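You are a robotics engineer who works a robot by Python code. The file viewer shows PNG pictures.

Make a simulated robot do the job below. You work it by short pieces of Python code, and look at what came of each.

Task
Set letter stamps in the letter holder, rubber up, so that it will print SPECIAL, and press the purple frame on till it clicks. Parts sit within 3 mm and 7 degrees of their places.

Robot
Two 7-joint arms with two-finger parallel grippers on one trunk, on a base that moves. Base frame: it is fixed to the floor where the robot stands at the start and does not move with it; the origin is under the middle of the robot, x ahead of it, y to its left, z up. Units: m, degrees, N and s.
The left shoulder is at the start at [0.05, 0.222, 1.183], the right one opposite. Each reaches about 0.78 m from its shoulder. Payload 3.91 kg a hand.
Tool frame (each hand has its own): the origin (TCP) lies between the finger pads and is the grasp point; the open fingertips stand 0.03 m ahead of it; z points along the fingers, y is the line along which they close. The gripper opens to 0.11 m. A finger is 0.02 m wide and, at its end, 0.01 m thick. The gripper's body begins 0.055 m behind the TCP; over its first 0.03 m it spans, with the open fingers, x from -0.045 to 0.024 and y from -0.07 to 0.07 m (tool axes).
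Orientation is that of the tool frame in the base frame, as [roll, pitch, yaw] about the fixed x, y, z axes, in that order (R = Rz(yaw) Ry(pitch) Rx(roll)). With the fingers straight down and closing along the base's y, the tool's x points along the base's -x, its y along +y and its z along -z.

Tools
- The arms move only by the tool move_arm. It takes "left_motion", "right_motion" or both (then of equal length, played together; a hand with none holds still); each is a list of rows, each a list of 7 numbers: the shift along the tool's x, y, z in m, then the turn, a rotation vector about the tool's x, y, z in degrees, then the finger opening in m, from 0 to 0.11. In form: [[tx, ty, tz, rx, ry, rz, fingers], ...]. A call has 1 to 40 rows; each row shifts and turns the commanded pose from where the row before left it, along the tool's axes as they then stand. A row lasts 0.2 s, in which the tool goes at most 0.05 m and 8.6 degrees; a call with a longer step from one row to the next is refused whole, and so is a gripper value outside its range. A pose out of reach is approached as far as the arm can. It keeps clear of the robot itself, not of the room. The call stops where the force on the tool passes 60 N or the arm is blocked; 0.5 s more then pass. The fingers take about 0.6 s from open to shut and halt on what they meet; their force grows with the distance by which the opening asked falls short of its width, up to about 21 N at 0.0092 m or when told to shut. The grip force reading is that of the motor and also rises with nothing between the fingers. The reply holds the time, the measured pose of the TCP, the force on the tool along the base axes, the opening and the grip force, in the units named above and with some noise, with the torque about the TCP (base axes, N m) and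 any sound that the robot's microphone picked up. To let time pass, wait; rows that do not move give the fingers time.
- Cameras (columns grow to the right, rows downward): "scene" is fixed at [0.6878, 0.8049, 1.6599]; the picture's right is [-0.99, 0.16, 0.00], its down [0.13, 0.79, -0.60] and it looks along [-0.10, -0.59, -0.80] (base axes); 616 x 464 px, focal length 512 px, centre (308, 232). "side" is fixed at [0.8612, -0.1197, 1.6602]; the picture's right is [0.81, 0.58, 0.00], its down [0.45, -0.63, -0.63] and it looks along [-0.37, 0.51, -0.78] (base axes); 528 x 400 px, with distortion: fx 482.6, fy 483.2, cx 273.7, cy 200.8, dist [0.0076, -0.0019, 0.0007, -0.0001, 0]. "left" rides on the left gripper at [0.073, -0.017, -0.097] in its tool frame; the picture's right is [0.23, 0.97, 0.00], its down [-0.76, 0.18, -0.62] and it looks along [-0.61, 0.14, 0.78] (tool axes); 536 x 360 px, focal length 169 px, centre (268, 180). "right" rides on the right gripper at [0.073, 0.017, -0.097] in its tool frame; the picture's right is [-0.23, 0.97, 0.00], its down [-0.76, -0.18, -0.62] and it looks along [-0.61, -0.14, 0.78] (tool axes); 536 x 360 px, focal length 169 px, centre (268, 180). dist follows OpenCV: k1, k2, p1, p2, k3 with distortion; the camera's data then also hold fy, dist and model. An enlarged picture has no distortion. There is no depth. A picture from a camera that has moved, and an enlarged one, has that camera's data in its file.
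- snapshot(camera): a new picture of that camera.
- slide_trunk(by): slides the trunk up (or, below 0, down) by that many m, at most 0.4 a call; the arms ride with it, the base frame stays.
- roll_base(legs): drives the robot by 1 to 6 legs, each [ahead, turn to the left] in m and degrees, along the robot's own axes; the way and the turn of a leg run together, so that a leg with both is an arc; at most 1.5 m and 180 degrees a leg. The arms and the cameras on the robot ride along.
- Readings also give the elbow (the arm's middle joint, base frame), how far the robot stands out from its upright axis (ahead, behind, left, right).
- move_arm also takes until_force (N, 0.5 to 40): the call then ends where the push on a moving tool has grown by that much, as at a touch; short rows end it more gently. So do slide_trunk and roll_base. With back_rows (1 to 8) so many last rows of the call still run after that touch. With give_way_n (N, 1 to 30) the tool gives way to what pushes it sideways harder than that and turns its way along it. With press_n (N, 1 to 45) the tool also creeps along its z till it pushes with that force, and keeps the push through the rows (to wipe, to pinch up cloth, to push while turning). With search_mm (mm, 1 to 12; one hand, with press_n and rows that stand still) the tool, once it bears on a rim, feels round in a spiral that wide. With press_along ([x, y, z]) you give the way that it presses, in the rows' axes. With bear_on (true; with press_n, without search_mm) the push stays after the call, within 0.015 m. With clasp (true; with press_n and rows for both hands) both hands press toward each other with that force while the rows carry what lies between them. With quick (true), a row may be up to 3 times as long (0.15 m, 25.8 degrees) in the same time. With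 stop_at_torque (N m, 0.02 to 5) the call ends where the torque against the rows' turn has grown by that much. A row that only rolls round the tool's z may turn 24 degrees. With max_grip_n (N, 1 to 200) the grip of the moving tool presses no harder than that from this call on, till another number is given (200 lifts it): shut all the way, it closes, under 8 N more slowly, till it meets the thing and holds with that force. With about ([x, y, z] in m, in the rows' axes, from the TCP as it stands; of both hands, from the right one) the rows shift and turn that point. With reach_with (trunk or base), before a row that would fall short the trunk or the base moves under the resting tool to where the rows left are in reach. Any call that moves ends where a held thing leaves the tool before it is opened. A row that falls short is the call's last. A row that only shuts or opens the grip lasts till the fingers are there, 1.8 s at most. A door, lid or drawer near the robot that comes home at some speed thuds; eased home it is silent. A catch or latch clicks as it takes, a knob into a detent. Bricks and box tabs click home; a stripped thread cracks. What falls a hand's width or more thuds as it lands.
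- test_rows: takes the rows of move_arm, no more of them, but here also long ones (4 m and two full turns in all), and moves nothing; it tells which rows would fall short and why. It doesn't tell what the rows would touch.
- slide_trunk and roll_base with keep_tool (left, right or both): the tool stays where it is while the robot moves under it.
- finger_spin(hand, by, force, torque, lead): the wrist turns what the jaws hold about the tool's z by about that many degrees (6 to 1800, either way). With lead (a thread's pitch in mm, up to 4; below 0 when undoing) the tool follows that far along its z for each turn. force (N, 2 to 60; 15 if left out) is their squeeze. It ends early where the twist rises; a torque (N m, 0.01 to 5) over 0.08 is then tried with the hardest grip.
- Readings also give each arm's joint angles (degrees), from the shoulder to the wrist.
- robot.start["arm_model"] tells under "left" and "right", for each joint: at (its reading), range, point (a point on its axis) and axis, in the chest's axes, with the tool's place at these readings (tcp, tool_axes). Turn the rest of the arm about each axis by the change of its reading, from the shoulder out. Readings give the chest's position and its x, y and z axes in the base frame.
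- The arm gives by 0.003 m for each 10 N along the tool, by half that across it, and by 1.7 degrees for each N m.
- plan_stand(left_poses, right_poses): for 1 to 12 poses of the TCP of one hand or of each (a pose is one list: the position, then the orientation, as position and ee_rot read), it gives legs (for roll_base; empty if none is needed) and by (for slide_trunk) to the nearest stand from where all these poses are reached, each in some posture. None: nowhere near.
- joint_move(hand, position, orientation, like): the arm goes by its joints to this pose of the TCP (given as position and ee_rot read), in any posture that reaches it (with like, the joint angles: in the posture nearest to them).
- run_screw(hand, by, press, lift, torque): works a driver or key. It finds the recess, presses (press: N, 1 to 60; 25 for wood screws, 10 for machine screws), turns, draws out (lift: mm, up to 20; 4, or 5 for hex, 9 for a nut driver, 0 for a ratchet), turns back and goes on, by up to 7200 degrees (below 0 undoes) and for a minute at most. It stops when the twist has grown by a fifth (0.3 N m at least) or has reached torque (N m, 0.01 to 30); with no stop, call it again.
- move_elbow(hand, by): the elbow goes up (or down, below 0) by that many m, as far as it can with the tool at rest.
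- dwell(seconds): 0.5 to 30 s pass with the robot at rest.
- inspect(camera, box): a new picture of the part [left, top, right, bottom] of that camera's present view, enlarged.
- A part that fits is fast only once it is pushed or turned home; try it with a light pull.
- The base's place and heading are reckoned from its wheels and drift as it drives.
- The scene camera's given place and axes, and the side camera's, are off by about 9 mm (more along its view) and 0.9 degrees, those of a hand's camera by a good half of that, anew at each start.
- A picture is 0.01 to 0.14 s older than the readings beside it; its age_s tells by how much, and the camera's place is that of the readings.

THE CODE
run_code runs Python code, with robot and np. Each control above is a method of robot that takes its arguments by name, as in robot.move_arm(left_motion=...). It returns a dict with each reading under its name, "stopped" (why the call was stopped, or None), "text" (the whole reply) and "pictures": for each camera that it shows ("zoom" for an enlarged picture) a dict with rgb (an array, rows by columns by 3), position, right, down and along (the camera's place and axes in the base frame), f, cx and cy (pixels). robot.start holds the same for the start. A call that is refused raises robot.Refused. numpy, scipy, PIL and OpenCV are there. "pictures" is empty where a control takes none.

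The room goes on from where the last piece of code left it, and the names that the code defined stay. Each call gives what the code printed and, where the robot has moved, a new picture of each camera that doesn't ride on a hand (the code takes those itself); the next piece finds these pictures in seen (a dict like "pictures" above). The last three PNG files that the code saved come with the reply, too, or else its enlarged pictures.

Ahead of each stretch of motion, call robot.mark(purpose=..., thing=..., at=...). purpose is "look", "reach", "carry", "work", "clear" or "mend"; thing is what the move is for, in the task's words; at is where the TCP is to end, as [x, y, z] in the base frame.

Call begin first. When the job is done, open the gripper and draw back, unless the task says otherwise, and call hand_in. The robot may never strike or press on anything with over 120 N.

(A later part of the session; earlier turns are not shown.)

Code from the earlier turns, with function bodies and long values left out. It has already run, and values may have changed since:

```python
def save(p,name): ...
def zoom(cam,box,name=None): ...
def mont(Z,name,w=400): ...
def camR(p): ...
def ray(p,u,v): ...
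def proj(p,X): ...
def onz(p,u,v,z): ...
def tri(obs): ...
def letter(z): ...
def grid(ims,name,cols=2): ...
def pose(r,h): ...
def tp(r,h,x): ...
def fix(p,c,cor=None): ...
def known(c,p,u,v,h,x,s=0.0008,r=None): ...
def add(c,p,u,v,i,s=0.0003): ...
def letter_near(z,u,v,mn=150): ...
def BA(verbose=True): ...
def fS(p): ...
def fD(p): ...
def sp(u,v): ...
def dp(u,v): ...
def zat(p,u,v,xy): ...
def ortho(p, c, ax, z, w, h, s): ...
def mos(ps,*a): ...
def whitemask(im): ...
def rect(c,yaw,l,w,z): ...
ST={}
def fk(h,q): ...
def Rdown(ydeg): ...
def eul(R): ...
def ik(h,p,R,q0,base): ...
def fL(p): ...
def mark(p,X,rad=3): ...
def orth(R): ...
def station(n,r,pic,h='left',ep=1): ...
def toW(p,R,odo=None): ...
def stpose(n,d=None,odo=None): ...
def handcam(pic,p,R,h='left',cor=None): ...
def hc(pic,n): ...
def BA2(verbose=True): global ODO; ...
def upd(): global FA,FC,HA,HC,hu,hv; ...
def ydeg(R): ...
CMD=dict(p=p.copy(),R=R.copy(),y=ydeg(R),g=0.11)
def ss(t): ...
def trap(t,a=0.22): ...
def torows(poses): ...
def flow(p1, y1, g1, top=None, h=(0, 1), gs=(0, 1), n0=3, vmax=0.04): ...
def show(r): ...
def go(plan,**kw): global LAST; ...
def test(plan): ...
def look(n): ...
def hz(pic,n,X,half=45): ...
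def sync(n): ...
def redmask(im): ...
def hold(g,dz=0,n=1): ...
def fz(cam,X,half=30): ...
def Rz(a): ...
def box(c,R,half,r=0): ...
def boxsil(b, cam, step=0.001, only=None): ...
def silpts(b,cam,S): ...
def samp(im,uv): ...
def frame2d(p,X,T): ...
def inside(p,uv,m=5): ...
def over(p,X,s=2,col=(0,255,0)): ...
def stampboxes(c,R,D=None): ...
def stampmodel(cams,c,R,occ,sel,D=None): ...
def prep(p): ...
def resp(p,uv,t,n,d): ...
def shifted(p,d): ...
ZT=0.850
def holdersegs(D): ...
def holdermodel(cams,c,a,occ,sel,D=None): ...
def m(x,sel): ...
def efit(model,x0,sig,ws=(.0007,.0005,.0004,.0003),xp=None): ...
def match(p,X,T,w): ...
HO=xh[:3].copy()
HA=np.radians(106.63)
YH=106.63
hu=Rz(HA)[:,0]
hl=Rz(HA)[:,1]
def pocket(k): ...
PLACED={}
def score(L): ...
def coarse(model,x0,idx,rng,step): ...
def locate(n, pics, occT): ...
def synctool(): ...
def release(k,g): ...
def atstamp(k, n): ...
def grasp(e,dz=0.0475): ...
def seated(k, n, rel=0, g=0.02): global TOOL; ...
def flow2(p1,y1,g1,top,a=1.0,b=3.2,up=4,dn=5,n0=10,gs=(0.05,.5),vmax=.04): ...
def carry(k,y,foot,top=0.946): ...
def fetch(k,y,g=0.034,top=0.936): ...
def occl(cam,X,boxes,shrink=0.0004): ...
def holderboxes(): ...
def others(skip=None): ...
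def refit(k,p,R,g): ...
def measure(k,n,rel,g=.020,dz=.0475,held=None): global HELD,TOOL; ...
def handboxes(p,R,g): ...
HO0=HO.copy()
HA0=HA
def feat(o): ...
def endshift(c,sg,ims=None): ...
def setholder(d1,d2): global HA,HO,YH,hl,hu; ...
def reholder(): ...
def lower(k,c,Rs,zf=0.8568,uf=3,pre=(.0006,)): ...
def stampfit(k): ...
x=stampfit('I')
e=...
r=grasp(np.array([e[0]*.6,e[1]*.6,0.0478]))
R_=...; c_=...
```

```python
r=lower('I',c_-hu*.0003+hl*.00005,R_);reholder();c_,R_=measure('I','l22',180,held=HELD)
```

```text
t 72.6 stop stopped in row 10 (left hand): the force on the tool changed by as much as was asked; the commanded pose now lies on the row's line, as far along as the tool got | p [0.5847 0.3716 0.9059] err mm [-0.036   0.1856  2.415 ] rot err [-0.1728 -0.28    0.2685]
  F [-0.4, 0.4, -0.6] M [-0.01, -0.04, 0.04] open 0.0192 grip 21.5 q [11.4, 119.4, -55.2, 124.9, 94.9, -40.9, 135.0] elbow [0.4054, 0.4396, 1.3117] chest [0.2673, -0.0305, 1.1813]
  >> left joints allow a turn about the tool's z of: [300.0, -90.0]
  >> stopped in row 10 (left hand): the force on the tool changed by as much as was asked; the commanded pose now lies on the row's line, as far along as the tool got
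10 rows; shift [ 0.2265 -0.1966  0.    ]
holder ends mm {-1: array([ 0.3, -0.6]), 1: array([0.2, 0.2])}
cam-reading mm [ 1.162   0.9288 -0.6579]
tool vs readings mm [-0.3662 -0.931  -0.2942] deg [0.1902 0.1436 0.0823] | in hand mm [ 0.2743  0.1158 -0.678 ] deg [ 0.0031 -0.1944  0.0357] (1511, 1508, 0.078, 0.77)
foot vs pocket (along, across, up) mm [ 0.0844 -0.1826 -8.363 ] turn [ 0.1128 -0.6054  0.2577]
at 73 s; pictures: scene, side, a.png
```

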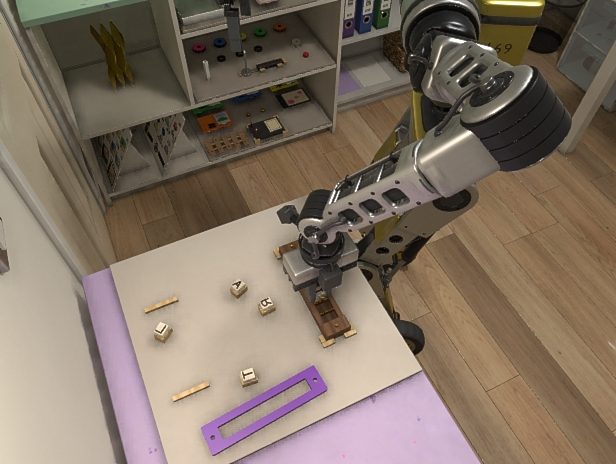

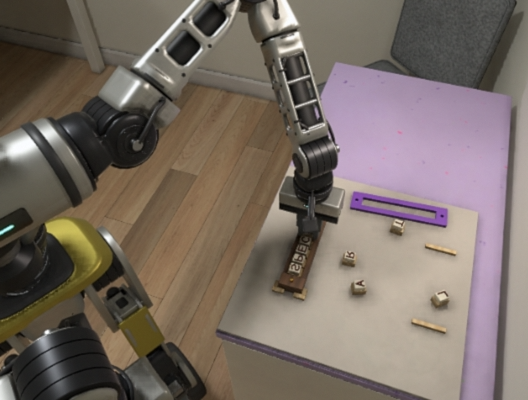

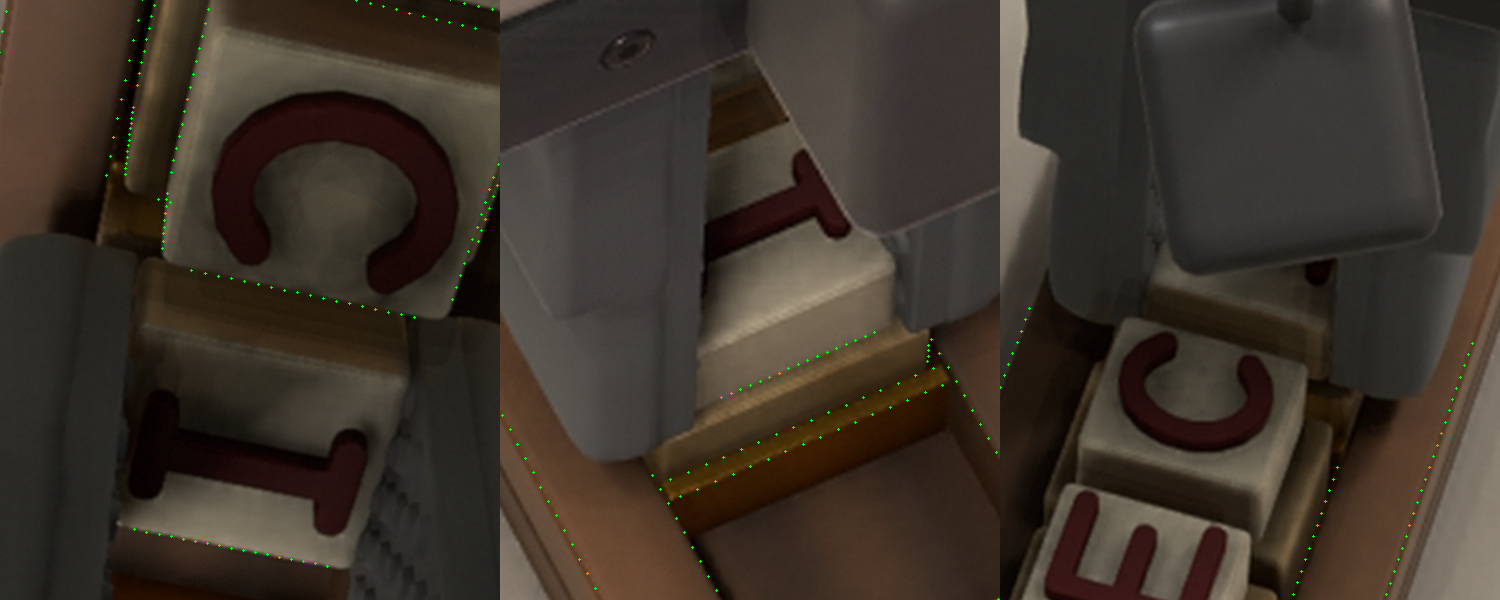

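```python
release('I',0.030)
if fetch('A',np.degrees(ST['A'][2])+180):
    e=atstamp('A','l23');reholder()
    for k in 'CI': refit(k,*stpose('l23'),.034)
```

```text
t 74.1 stop None | p [0.5851 0.3717 0.9205] err mm [ 0.183   0.5677 -0.7769] rot err [-0.1388 -0.2669 -0.1291]
  F [0.6, -0.3, -0.2] M [0.02, -0.02, 0.0] open 0.0299 grip 0.1 q [13.1, 121.9, -54.9, 126.0, 97.9, -42.0, 133.0] elbow [0.3985, 0.4342, 1.3255] chest [0.2673, -0.0305, 1.1813]
  >> left joints allow a turn about the tool's z of: [300.0, -40.0]
24 rows: every row is in reach
t 79.1 stop None | p [0.7215 0.3337 0.8984] err mm [-0.6962  1.7339  0.9   ] rot err [-0.4355 -0.1018 -0.148 ]
  F [0.1, 0.4, 0.6] M [0.03, 0.01, 0.01] open 0.033 grip 0.0 q [16.0, 80.2, -25.9, 101.7, 79.1, -82.4, -21.6] elbow [0.4614, 0.4533, 1.1269] chest [0.2674, -0.0305, 1.1813]
  >> left joints allow a turn about the tool's z of: [150.0, -210.0]
cam-reading mm [ 0.1299  0.3638 -0.1854]
stamp in tool mm [-2.1019  0.5936 48.055 ] turn -0.2606026000149768 (169, 163, 0.053, 0.72)
holder ends mm {-1: array([ 0.3, -0.5]), 1: array([0.25, 0.15])}
C seat mm [ 0.0909  0.3521 -8.5474] turn -0.17 (192, 185, 0.071, 0.84)
I seat mm [ 0.0165 -0.3717 -8.5116] turn 0.02 (202, 202, 0.071, 0.89)
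at 79 s; pictures: scene, side, a.png
```

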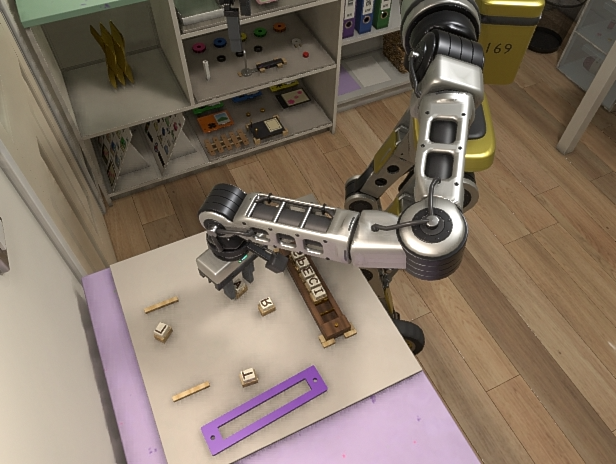

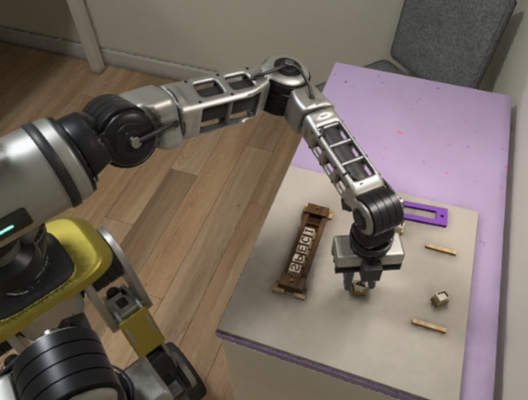

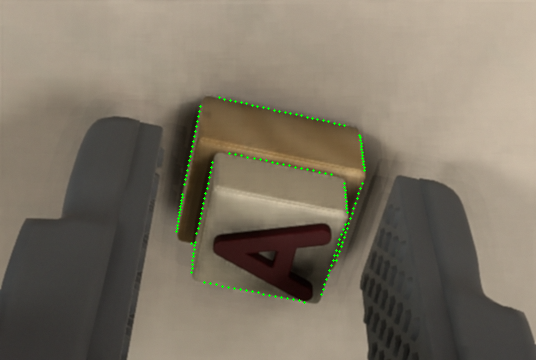

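```python
def grasp2(k,e):
    CMD['p']=CMD['p'].copy();CMD['p'][:2]=ST[k][:2]-(CMD['R']@[e[0],e[1],0])[:2]
    return grasp(np.array([e[0]*.8,e[1]*.8,0.0475+.5*(e[2]-.0475)]))
r=grasp2('A',e)
if 0.017<r['left_opening']<0.021 and carry('A',YH+90,0.8700):
    c_,R_=measure('A','l24',180)
```

```text
t 80.1 stop None | p [0.7227 0.3327 0.8985] err mm [0.858  0.4797 1.2775] rot err [-0.5121 -0.1666  0.0518]
  F [-0.7, -0.6, 2.6] M [0.02, 0.03, 0.05] open 0.0189 grip 20.8 q [16.7, 79.4, -25.9, 101.3, 78.6, -83.1, -21.7] elbow [0.4591, 0.4525, 1.1293] chest [0.2664, -0.0306, 1.1799]
  >> left joints allow a turn about the tool's z of: [150.0, -210.0]
26 rows: every row is in reach
t 85.8 stop None | p [0.5809 0.392  0.9169] err mm [ 2.7608 -0.0488 -0.6   ] rot err [-0.1339 -0.2491 -0.1862]
  F [0.6, 0.1, 0.1] M [0.02, 0.04, 0.02] open 0.0189 grip 21.1 q [12.6, 123.1, -58.3, 123.3, 101.8, -38.6, 125.7] elbow [0.3995, 0.4349, 1.3297] chest [0.2666, -0.0305, 1.1798]
  >> left joints allow a turn about the tool's z of: [300.0, -90.0]
cam-reading mm [-0.3453  0.1774 -1.0216]
tool vs readings mm [-0.8118 -1.3642 -0.0869] deg [ 0.1458  0.1975 -0.0466] | in hand mm [ 0.3769 -0.0716 -0.3443] deg [0.0018 0.2039 0.0181] (1620, 1537, 0.068, 0.78)
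foot vs pocket (along, across, up) mm [-2.1675 -1.4182  2.3293] turn [-0.0392  0.2147 -0.3271]
at 86 s; pictures: scene, side, a.png
```

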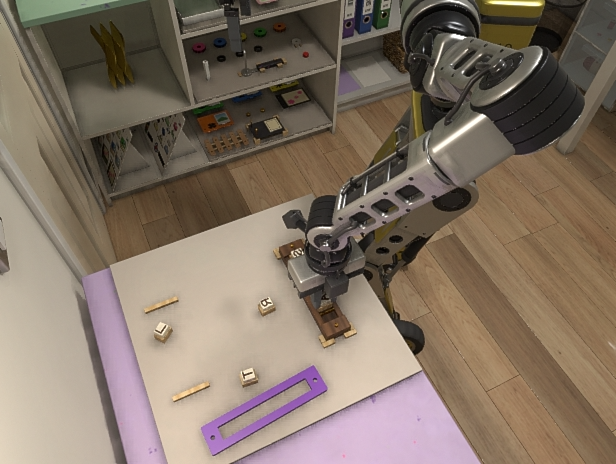

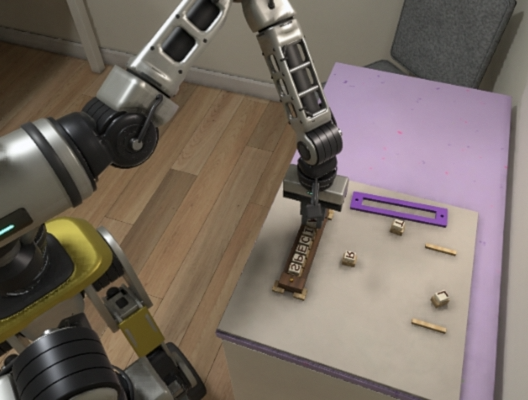

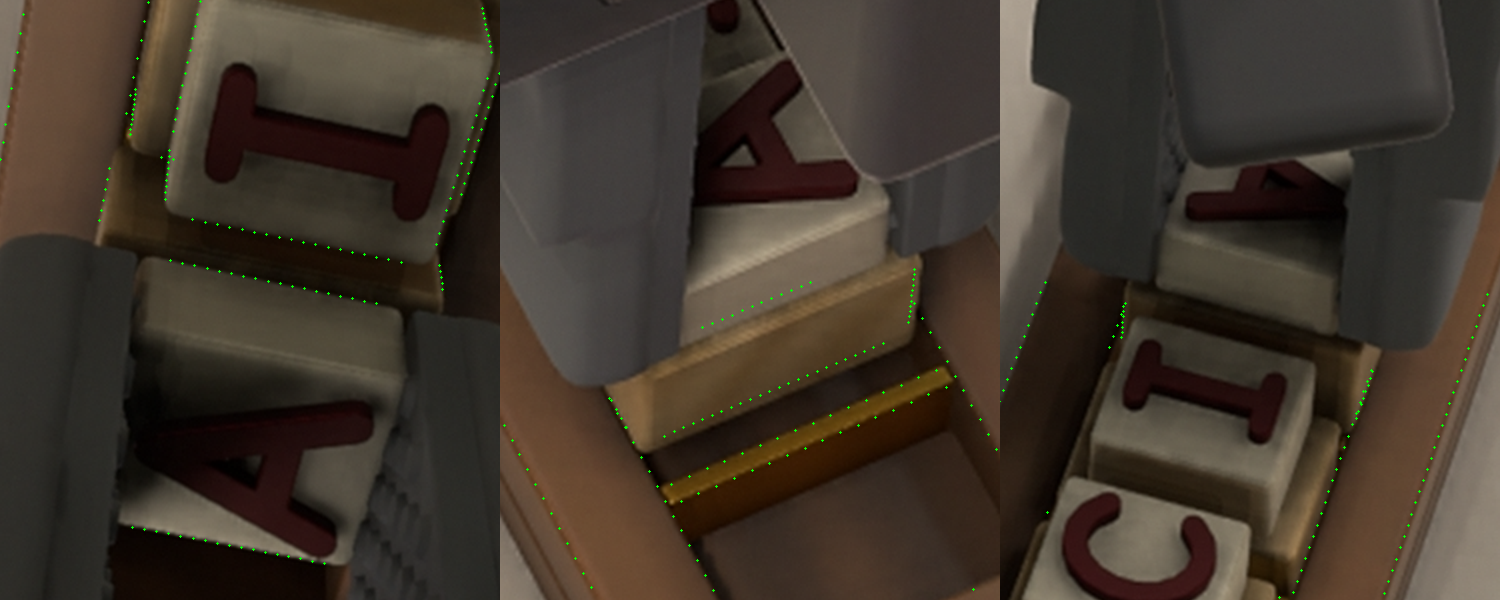

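```python
for c in('scene','side','left'):
    p=robot.snapshot(camera=c)['pictures'][c];print(c,p['age_s'],p['position'])
reholder();refit('I',*TOOL,.02);refit('C',*TOOL,.02)
c_,R_=measure('A','l24',180)
```

```text
scene 0.12 [0.6878 0.8049 1.6599]
side 0.082 [ 0.8612 -0.1196  1.6602]
left 0.029 [0.6156 0.3269 1.0132]
holder ends mm {-1: array([ 0.3, -0.6]), 1: array([0.2, 0.2])}
I seat mm [ 0.0296 -0.3822 -8.5931] turn -0.26 (88, 86, 0.091, 0.87)
C seat mm [ 0.0848  0.3374 -8.5384] turn -0.54 (98, 95, 0.071, 0.85)
cam-reading mm [-0.3453  0.1774 -1.0216]
tool vs readings mm [-0.7887 -1.38   -0.1213] deg [ 0.1461  0.1922 -0.0276] | in hand mm [ 0.3689 -0.0588 -0.3364] deg [0.0037 0.2004 0.015 ] (1617, 1531, 0.067, 0.76)
foot vs pocket (along, across, up) mm [-2.1582 -1.4377  2.287 ] turn [-0.0462  0.2123 -0.3534]
at 86 s; pictures: a.png
```

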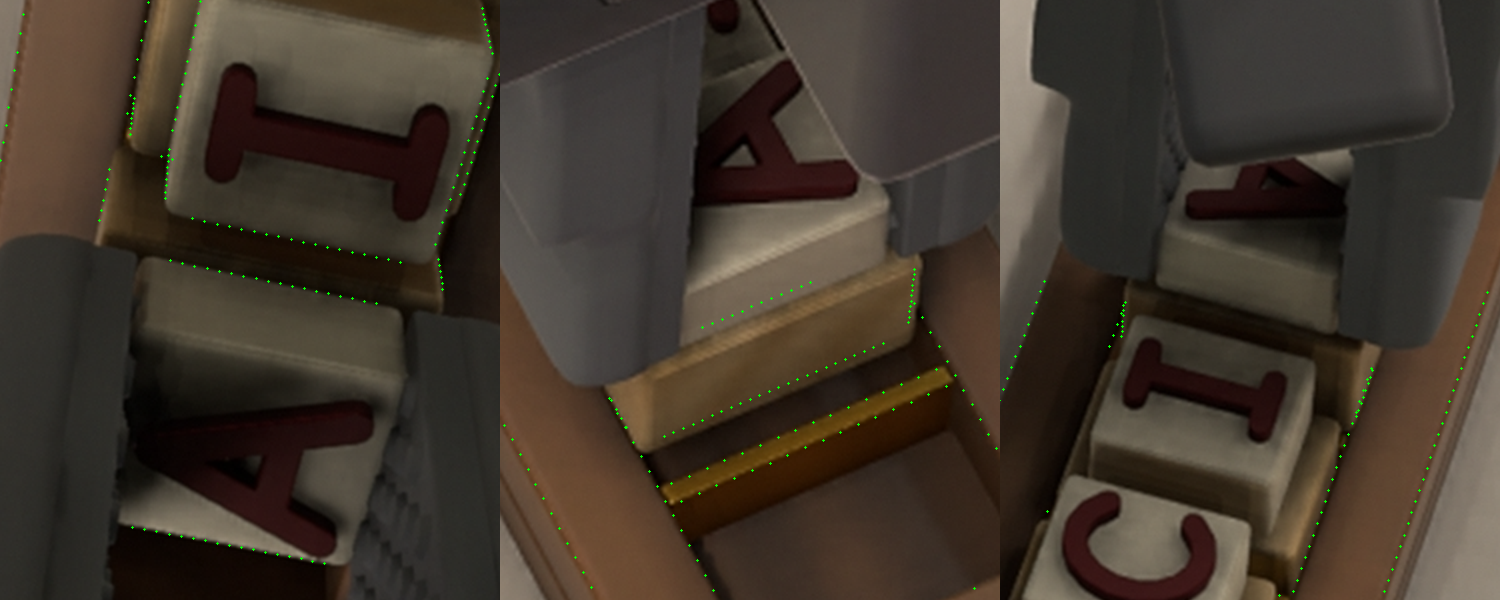

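```python
ray_t=np.array([-.075,.017,.14]);ray_t/=np.linalg.norm(ray_t);H_=HELD.copy();H_[:3]+=ray_t*.001
c_,R_=measure('A','l24',180,held=H_)
```

```text
cam-reading mm [-0.3453  0.1774 -1.0216]
tool vs readings mm [-0.8053 -1.3652 -0.1595] deg [ 0.1374  0.1823 -0.0251] | in hand mm [-0.1401  0.1296  0.4216] deg [0.0483 0.0708 0.0273] (1626, 1551, 0.066, 0.76)
foot vs pocket (along, across, up) mm [-1.6387 -1.2471  1.4905] turn [-0.0982  0.094  -0.363 ]
at 86 s; pictures: a.png
```

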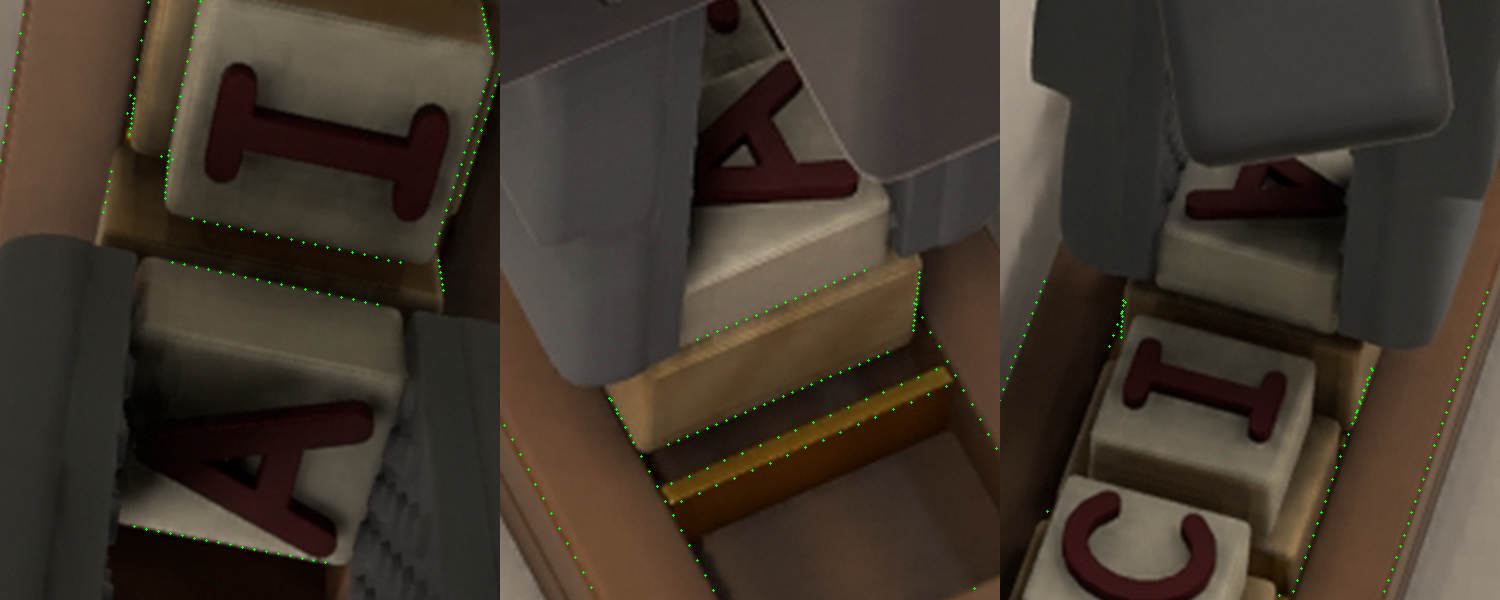

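```python
def nudge(d):
    synctool();p,R=TOOL;q=p+d;return go(([(p+d*.7,R,CMD['g']),(q,R,CMD['g'])],CMD['y']))
nudge(hu*.0017+hl*.0011+[0,0,.0002]);c_,R_=measure('A','l25',180,held=HELD)
```

```text
t 86.5 stop None | p [0.5779 0.3918 0.9154] err mm [-0.4773 -0.2135 -1.0297] rot err [-0.1272 -0.194  -0.0989]
  F [0.7, 0.3, 0.0] M [0.01, 0.01, 0.0] open 0.0189 grip 20.7 q [12.9, 123.5, -58.9, 123.5, 102.0, -38.4, 125.3] elbow [0.3997, 0.4302, 1.331] chest [0.2666, -0.0305, 1.1798]
  >> left joints allow a turn about the tool's z of: [300.0, -90.0]
cam-reading mm [ 0.446  -0.4201  2.0119]
tool vs readings mm [-0.0033  0.0391  0.3023] deg [0.0835 0.1946 0.0261] | in hand mm [-0.1038 -0.1109  0.305 ] deg [ 0.0654 -0.0472  0.0325] (1622, 1535, 0.06, 0.81)
foot vs pocket (along, across, up) mm [-0.2925 -0.0368  2.0859] turn [-0.1269  0.0025 -0.4114]
at 87 s; pictures: scene, side, a.png
```

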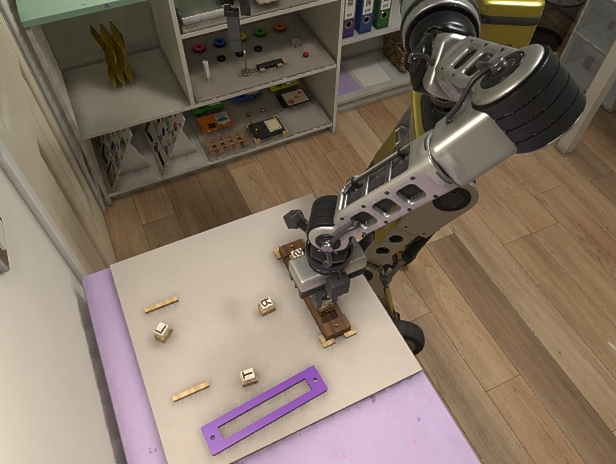

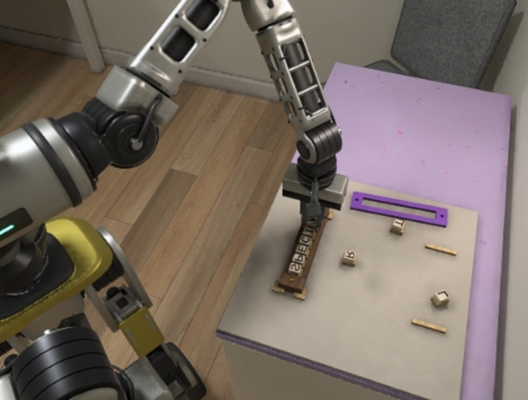

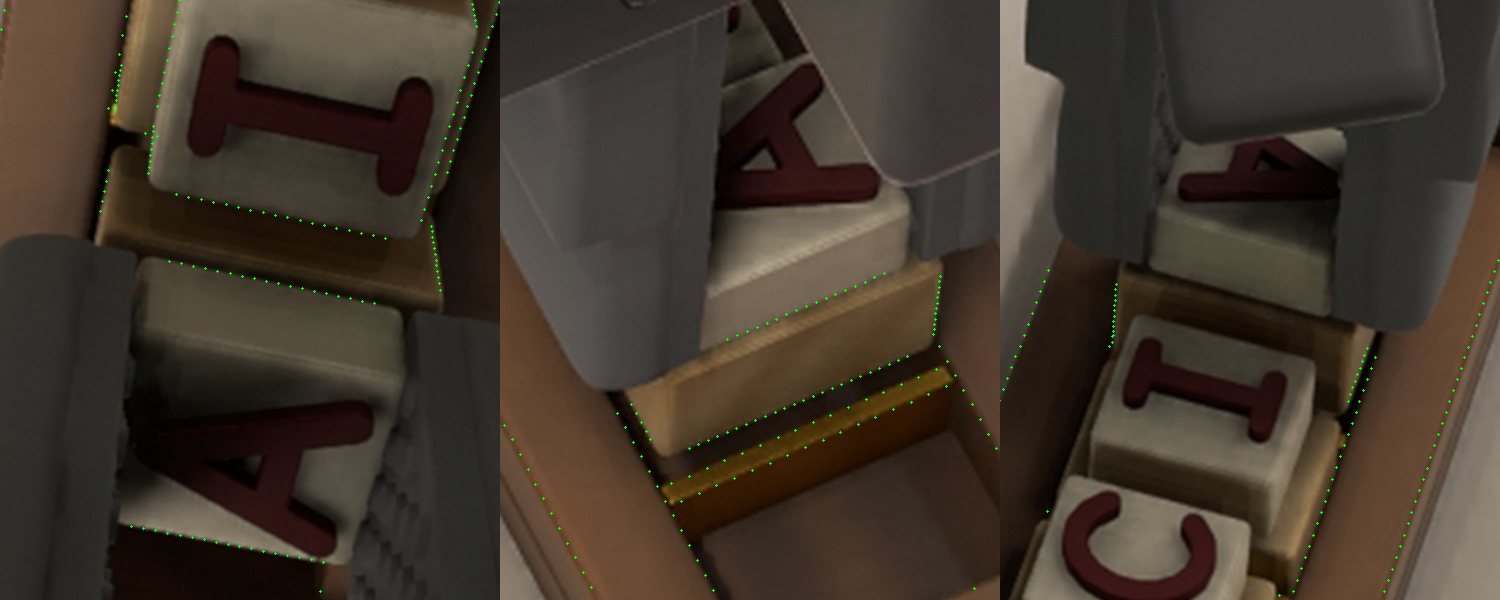

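```python
r=lower('A',c_-hu*.00015,R_,pre=(.0003,));reholder();c_,R_=measure('A','l26',180,held=HELD)
```

```text
t 89.2 stop stopped in row 9 (left hand): the force on the tool changed by as much as was asked; the commanded pose now lies on the row's line, as far along as the tool got | p [0.5776 0.3918 0.9052] err mm [-0.3547 -0.2386  0.5951] rot err [-0.1038 -0.1764  0.033 ]
  F [0.2, -0.3, -0.1] M [0.01, -0.01, 0.0] open 0.0189 grip 20.5 q [11.7, 122.0, -59.2, 122.9, 99.9, -37.1, 127.2] elbow [0.4009, 0.4367, 1.3217] chest [0.2665, -0.0305, 1.1798]
  >> left joints allow a turn about the tool's z of: [300.0, -90.0]
  >> stopped in row 9 (left hand): the force on the tool changed by as much as was asked; the commanded pose now lies on the row's line, as far along as the tool got
9 rows; shift [0.4425 0.0368 0.    ]
holder ends mm {-1: array([ 0.5, -0.2]), 1: array([0.5, 0.5])}
cam-reading mm [0.5408 1.5674 1.8025]
tool vs readings mm [-0.6047 -0.2956  0.0673] deg [0.1076 0.1704 0.0638] | in hand mm [-0.1492 -0.044   0.3635] deg [ 0.0763 -0.0597  0.0383] (1482, 1434, 0.062, 0.78)
foot vs pocket (along, across, up) mm [ 0.4186  0.3288 -8.5123] turn [-0.1348 -0.0558  0.1091]
at 89 s; pictures: scene, side, a.png
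```

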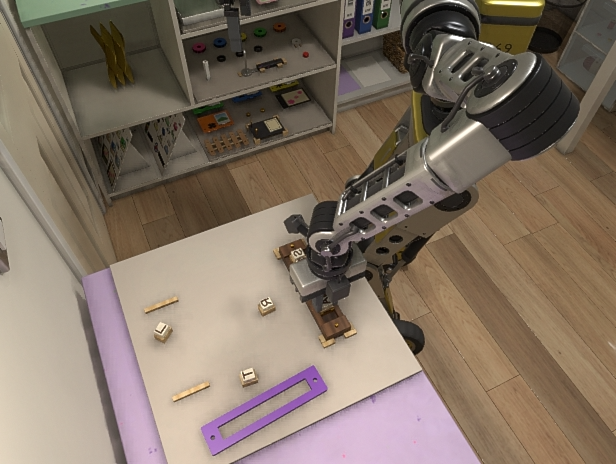

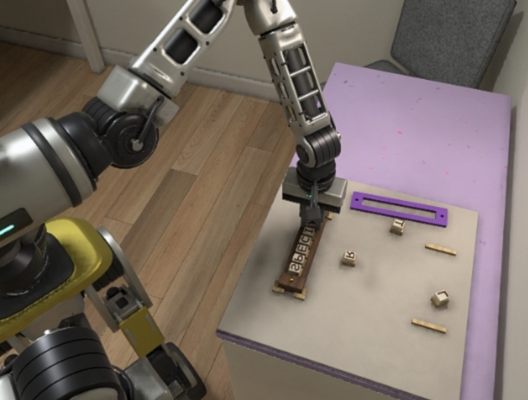

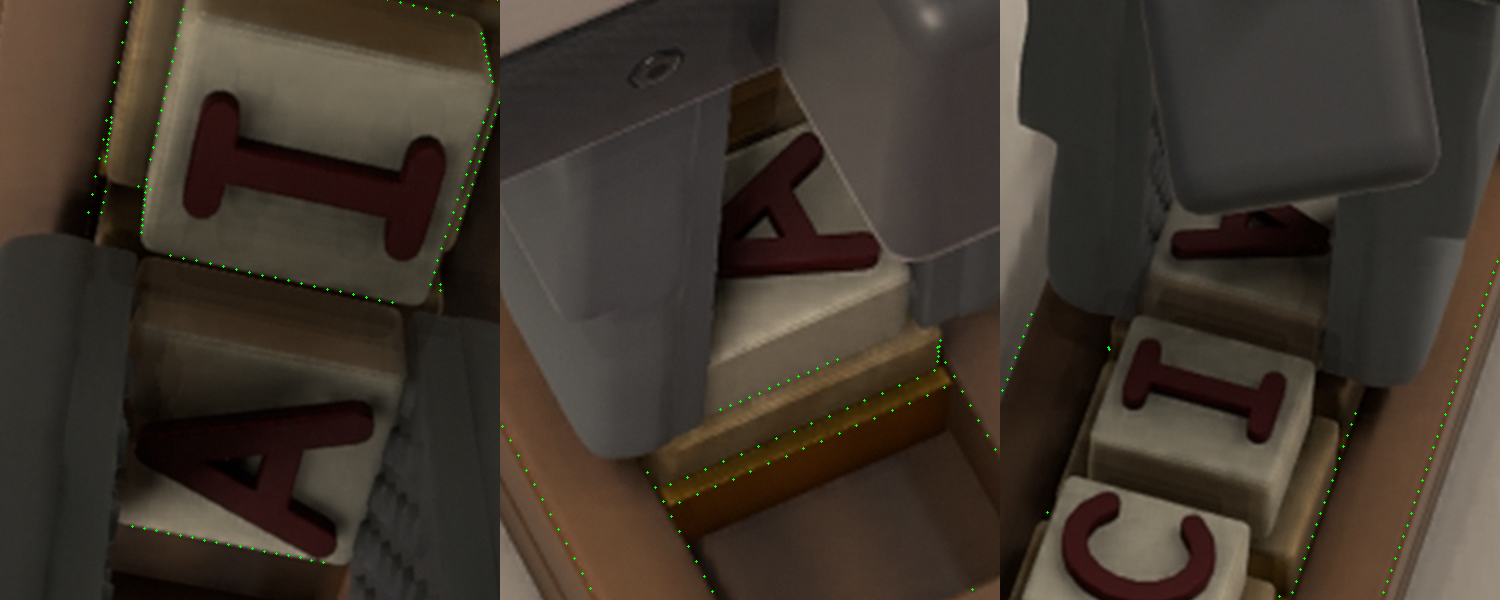

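```python
release('A',0.030)
if fetch('L',np.degrees(ST['L'][2])+180):
    e=atstamp('L','l27');reholder()
    for k in PLACED: refit(k,*stpose('l27'),.034)
```

```text
t 90.5 stop None | p [0.5772 0.3938 0.9229] err mm [-0.1583  1.5165  0.7315] rot err [-0.1461 -0.1924 -0.0498]
  F [0.4, 0.0, 0.2] M [-0.01, -0.04, -0.02] open 0.0301 grip 0.1 q [13.6, 124.5, -59.1, 123.7, 103.2, -38.8, 124.6] elbow [0.3904, 0.4285, 1.3322] chest [0.2666, -0.0305, 1.1798]
  >> left joints allow a turn about the tool's z of: [300.0, -90.0]
22 rows: every row is in reach
t 95.2 stop None | p [0.8555 0.4009 0.8984] err mm [1.3448 2.9455 0.9   ] rot err [-0.2518  0.1631  0.1527]
  F [-0.4, 0.2, -0.7] M [-0.01, 0.0, -0.03] open 0.0341 grip 0.0 q [53.0, 54.1, -35.4, 49.6, 59.7, -93.1, -35.5] elbow [0.5664, 0.3708, 1.0845] chest [0.2666, -0.0305, 1.1798]
  >> left joints allow a turn about the tool's z of: [140.0, -240.0]
cam-reading mm [-0.8539 -0.0948 -0.2319]
stamp in tool mm [-1.8567 -2.124  47.5604] turn -0.8150534479607643 (169, 166, 0.059, 0.85)
holder ends mm {-1: array([ 0.6, -0.2]), 1: array([0.55, 0.45])}
C seat mm [ 0.0926  0.3359 -8.4581] turn -0.17 (193, 186, 0.07, 0.88)
S seat mm [ 0.5693  0.3611 -8.5197] turn -0.21 (206, 134, 0.078, 0.86)
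P seat mm [ 0.2528  0.2976 -8.4779] turn -0.21 (189, 168, 0.073, 0.8)
E seat mm [ 0.2283  0.0278 -8.4225] turn -0.14 (186, 166, 0.077, 0.79)
I seat mm [ 0.1014 -0.4019 -8.4659] turn 0.16 (178, 178, 0.052, 0.87)
A seat mm [ 0.4479  0.2549 -8.4626] turn -0.13 (216, 211, 0.058, 0.81)
at 95 s; pictures: scene, side, a.png
```

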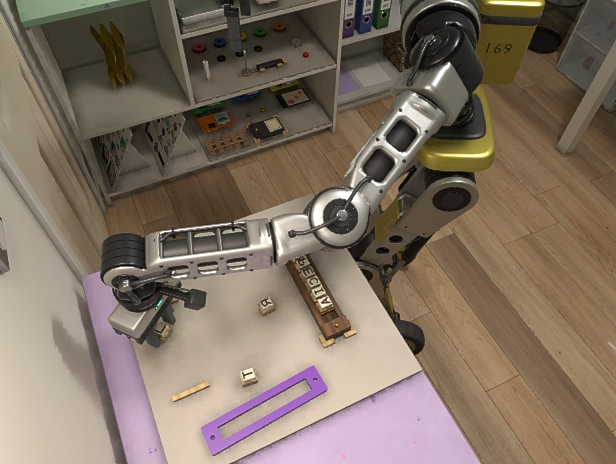

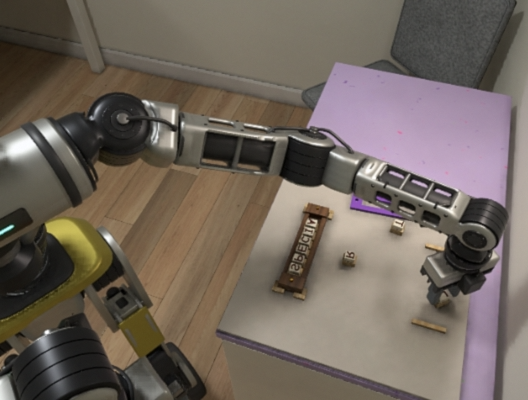

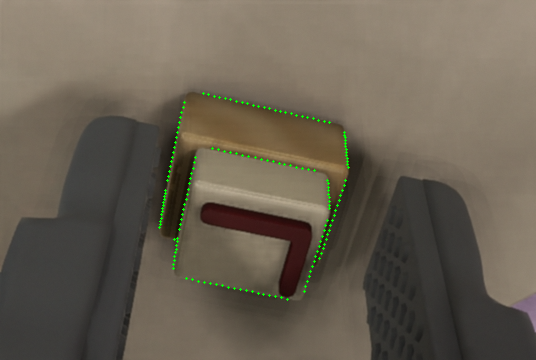

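```python
c0=CMD['p'].copy();CMD['p']=c0.copy();CMD['p'][:2]-=0.6*(CMD['R']@[e[0],e[1],0])[:2]
r=grasp(np.array([e[0]*.85,e[1]*.85,0.0475]))
if 0.017<r['left_opening']<0.021 and carry('L',YH+90,0.8762):
    c_,R_=measure('L','l28',180)
```

```text
t 96.2 stop None | p [0.8554 0.3977 0.8969] err mm [ 1.1253  0.4443 -0.6   ] rot err [-0.3062  0.0791  0.1524]
  F [-0.4, 0.1, 0.4] M [-0.02, 0.01, 0.01] open 0.0189 grip 20.8 q [52.6, 54.2, -35.3, 50.6, 59.9, -93.3, -34.8] elbow [0.5644, 0.3703, 1.0818] chest [0.2666, -0.0305, 1.1798]
  >> left joints allow a turn about the tool's z of: [140.0, -240.0]
24 rows: every row is in reach
t 101.3 stop None | p [0.5718 0.413  0.9232] err mm [ 0.3341 -0.3511 -0.5   ] rot err [-0.2204  0.0376  0.1133]
  F [0.1, 0.0, -0.4] M [0.02, 0.03, -0.04] open 0.0189 grip 21.3 q [12.0, 126.7, -61.2, 121.5, 109.3, -36.2, 116.8] elbow [0.3926, 0.4222, 1.3427] chest [0.2668, -0.0313, 1.1796]
  >> left joints allow a turn about the tool's z of: [290.0, -100.0]
cam-reading mm [ 0.3987 -0.0715  0.3015]
tool vs readings mm [-0.4021 -1.394  -0.2803] deg [0.0675 0.2076 0.0005] | in hand mm [-0.8602  0.0434 -0.2091] deg [0.0352 0.0486 0.0444] (1712, 1587, 0.072, 0.82)
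foot vs pocket (along, across, up) mm [-1.0244  0.6202  8.9603] turn [0.1884 0.2192 0.0592]
at 101 s; pictures: scene, side, a.png
```

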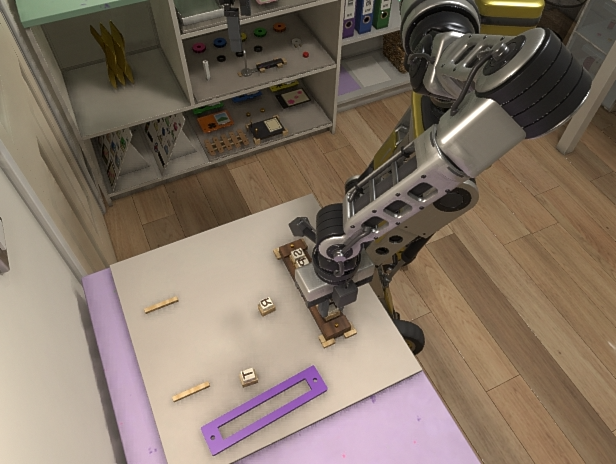

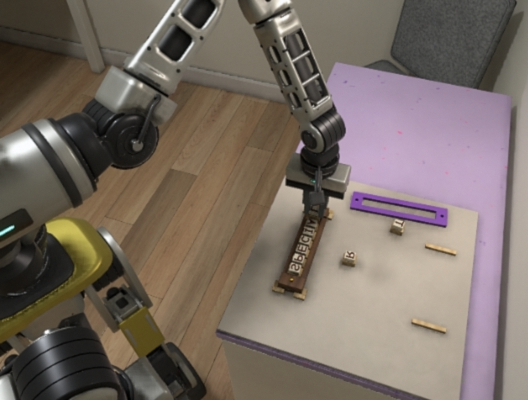

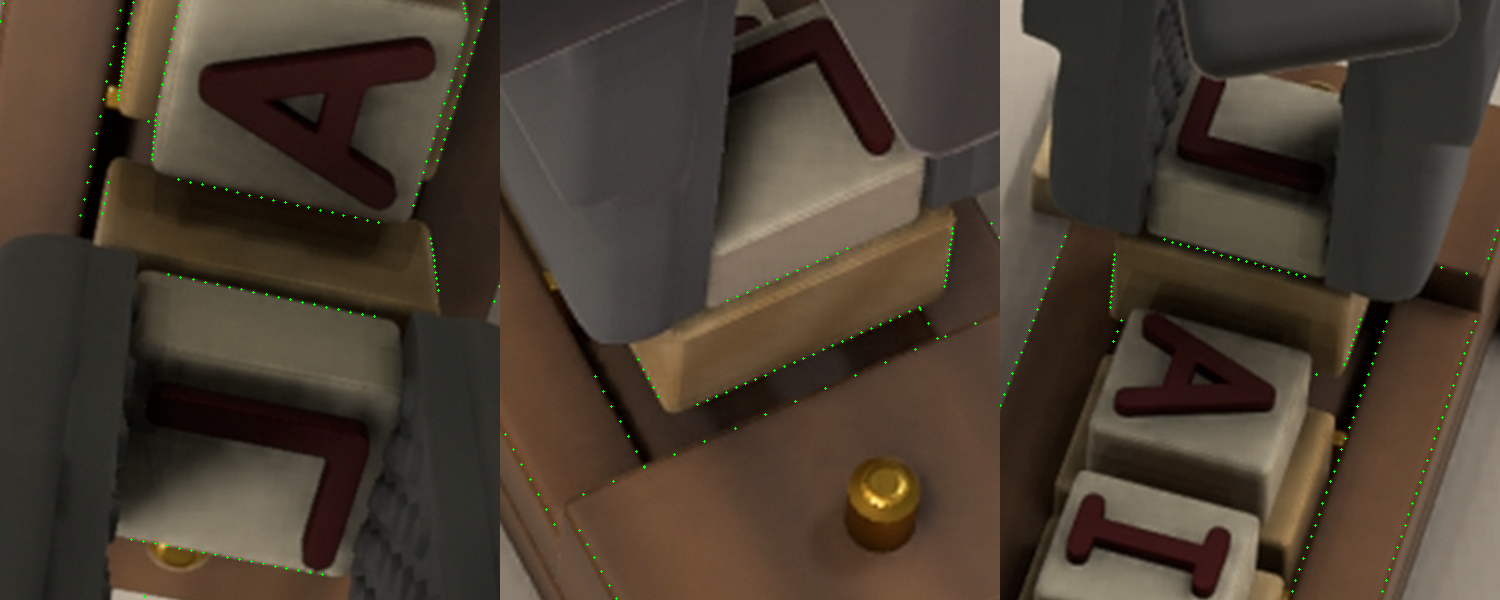

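```python
r=lower('L',c_+hl*.0001,R_,pre=(.0003,));reholder();c_,R_=measure('L','l29',180,held=HELD)
```

```text
t 103.5 stop stopped in row 9 (left hand): the force on the tool changed by as much as was asked; the commanded pose now lies on the row's line, as far along as the tool got | p [0.5728 0.414  0.9132] err mm [0.8165 1.2358 9.1073] rot err [ 0.0368 -0.2228  0.0692]
  F [0.2, 0.0, 0.3] M [-0.02, 0.0, -0.02] open 0.0189 grip 21.2 q [11.0, 125.1, -61.3, 120.6, 108.0, -35.3, 117.5] elbow [0.3983, 0.4271, 1.3351] chest [0.2668, -0.0315, 1.1796]
  >> left joints allow a turn about the tool's z of: [290.0, -100.0]
  >> stopped in row 9 (left hand): the force on the tool changed by as much as was asked; the commanded pose now lies on the row's line, as far along as the tool got
13 rows; shift [ 1.0244 -0.7202  0.    ]
holder ends mm {-1: array([ 0.6, -0.2]), 1: array([0.5, 0.4])}
cam-reading mm [ 0.187  -0.1347  2.7232]
tool vs readings mm [-0.211  -0.744  -0.2307] deg [0.0784 0.1831 0.0506] | in hand mm [-1.0115 -0.0845  0.0164] deg [0.0493 0.1069 0.0418] (1588, 1502, 0.074, 0.8)
foot vs pocket (along, across, up) mm [ 0.4212 -1.0337 -0.005 ] turn [0.1034 0.2273 0.0593]
at 104 s; pictures: scene, side, a.png
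```

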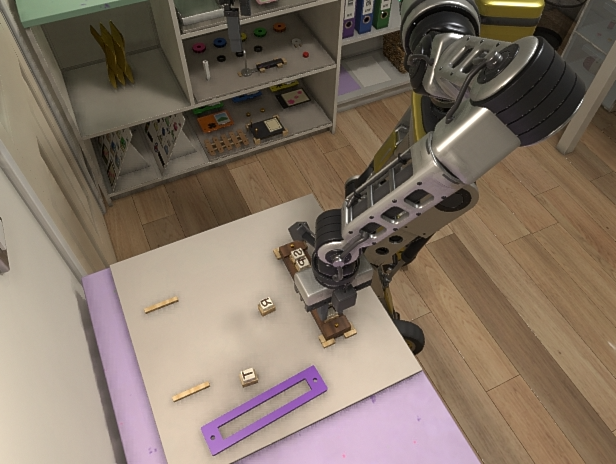

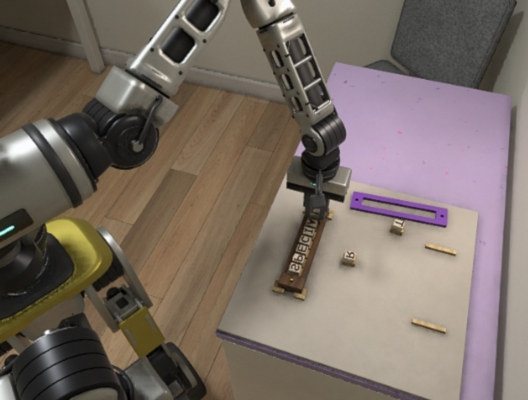

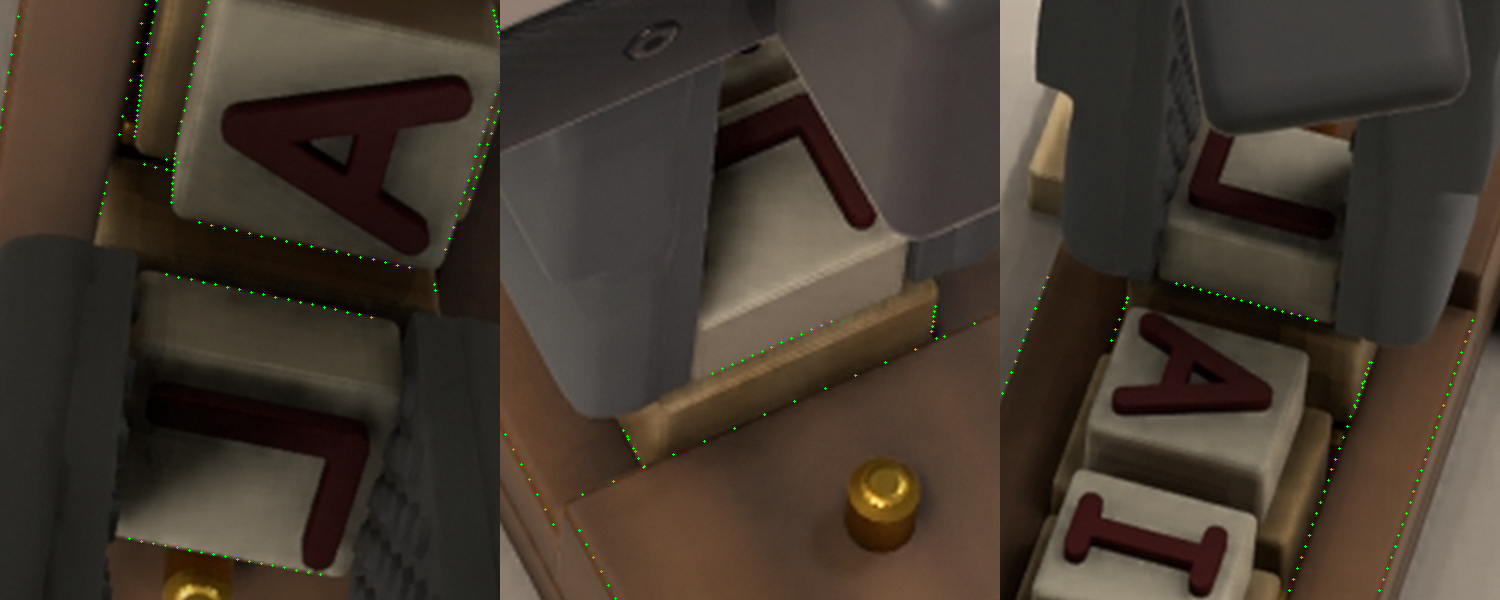

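```python
r=lower('L',c_-hu*.00015+hl*.0001,R_,pre=(-.0015,-.0015));reholder();c_,R_=measure('L','l30',180,held=HELD)
```

```text
t 106.0 stop stopped in row 10 (left hand): the force on the tool changed by as much as was asked; the commanded pose now lies on the row's line, as far along as the tool got | p [0.5713 0.4137 0.9063] err mm [-0.5687  1.0508  1.9815] rot err [-0.061  -0.0738 -0.0123]
  F [0.5, 1.3, -0.2] M [-0.01, 0.0, 0.01] open 0.0189 grip 21.0 q [9.9, 124.0, -61.5, 120.4, 106.3, -34.0, 118.9] elbow [0.4008, 0.4297, 1.3322] chest [0.2668, -0.0314, 1.1796]
  >> left joints allow a turn about the tool's z of: [290.0, -100.0]
  >> stopped in row 10 (left hand): the force on the tool changed by as much as was asked; the commanded pose now lies on the row's line, as far along as the tool got
10 rows; shift [-0.2712  0.9337  0.    ]
holder ends mm {-1: array([ 0.6, -0.1]), 1: array([0.5, 0.5])}
cam-reading mm [-0.6829  0.5881 -0.8393]
tool vs readings mm [ 0.2293 -1.3514 -0.1255] deg [0.0696 0.1557 0.0649] | in hand mm [-0.7195 -0.1833 -0.338 ] deg [0.0454 0.0978 0.0395] (1478, 1389, 0.063, 0.79)
foot vs pocket (along, across, up) mm [ 0.0203  0.3584 -8.2268] turn [0.1164 0.2553 0.0467]
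at 106 s; pictures: scene, side, a.png
```

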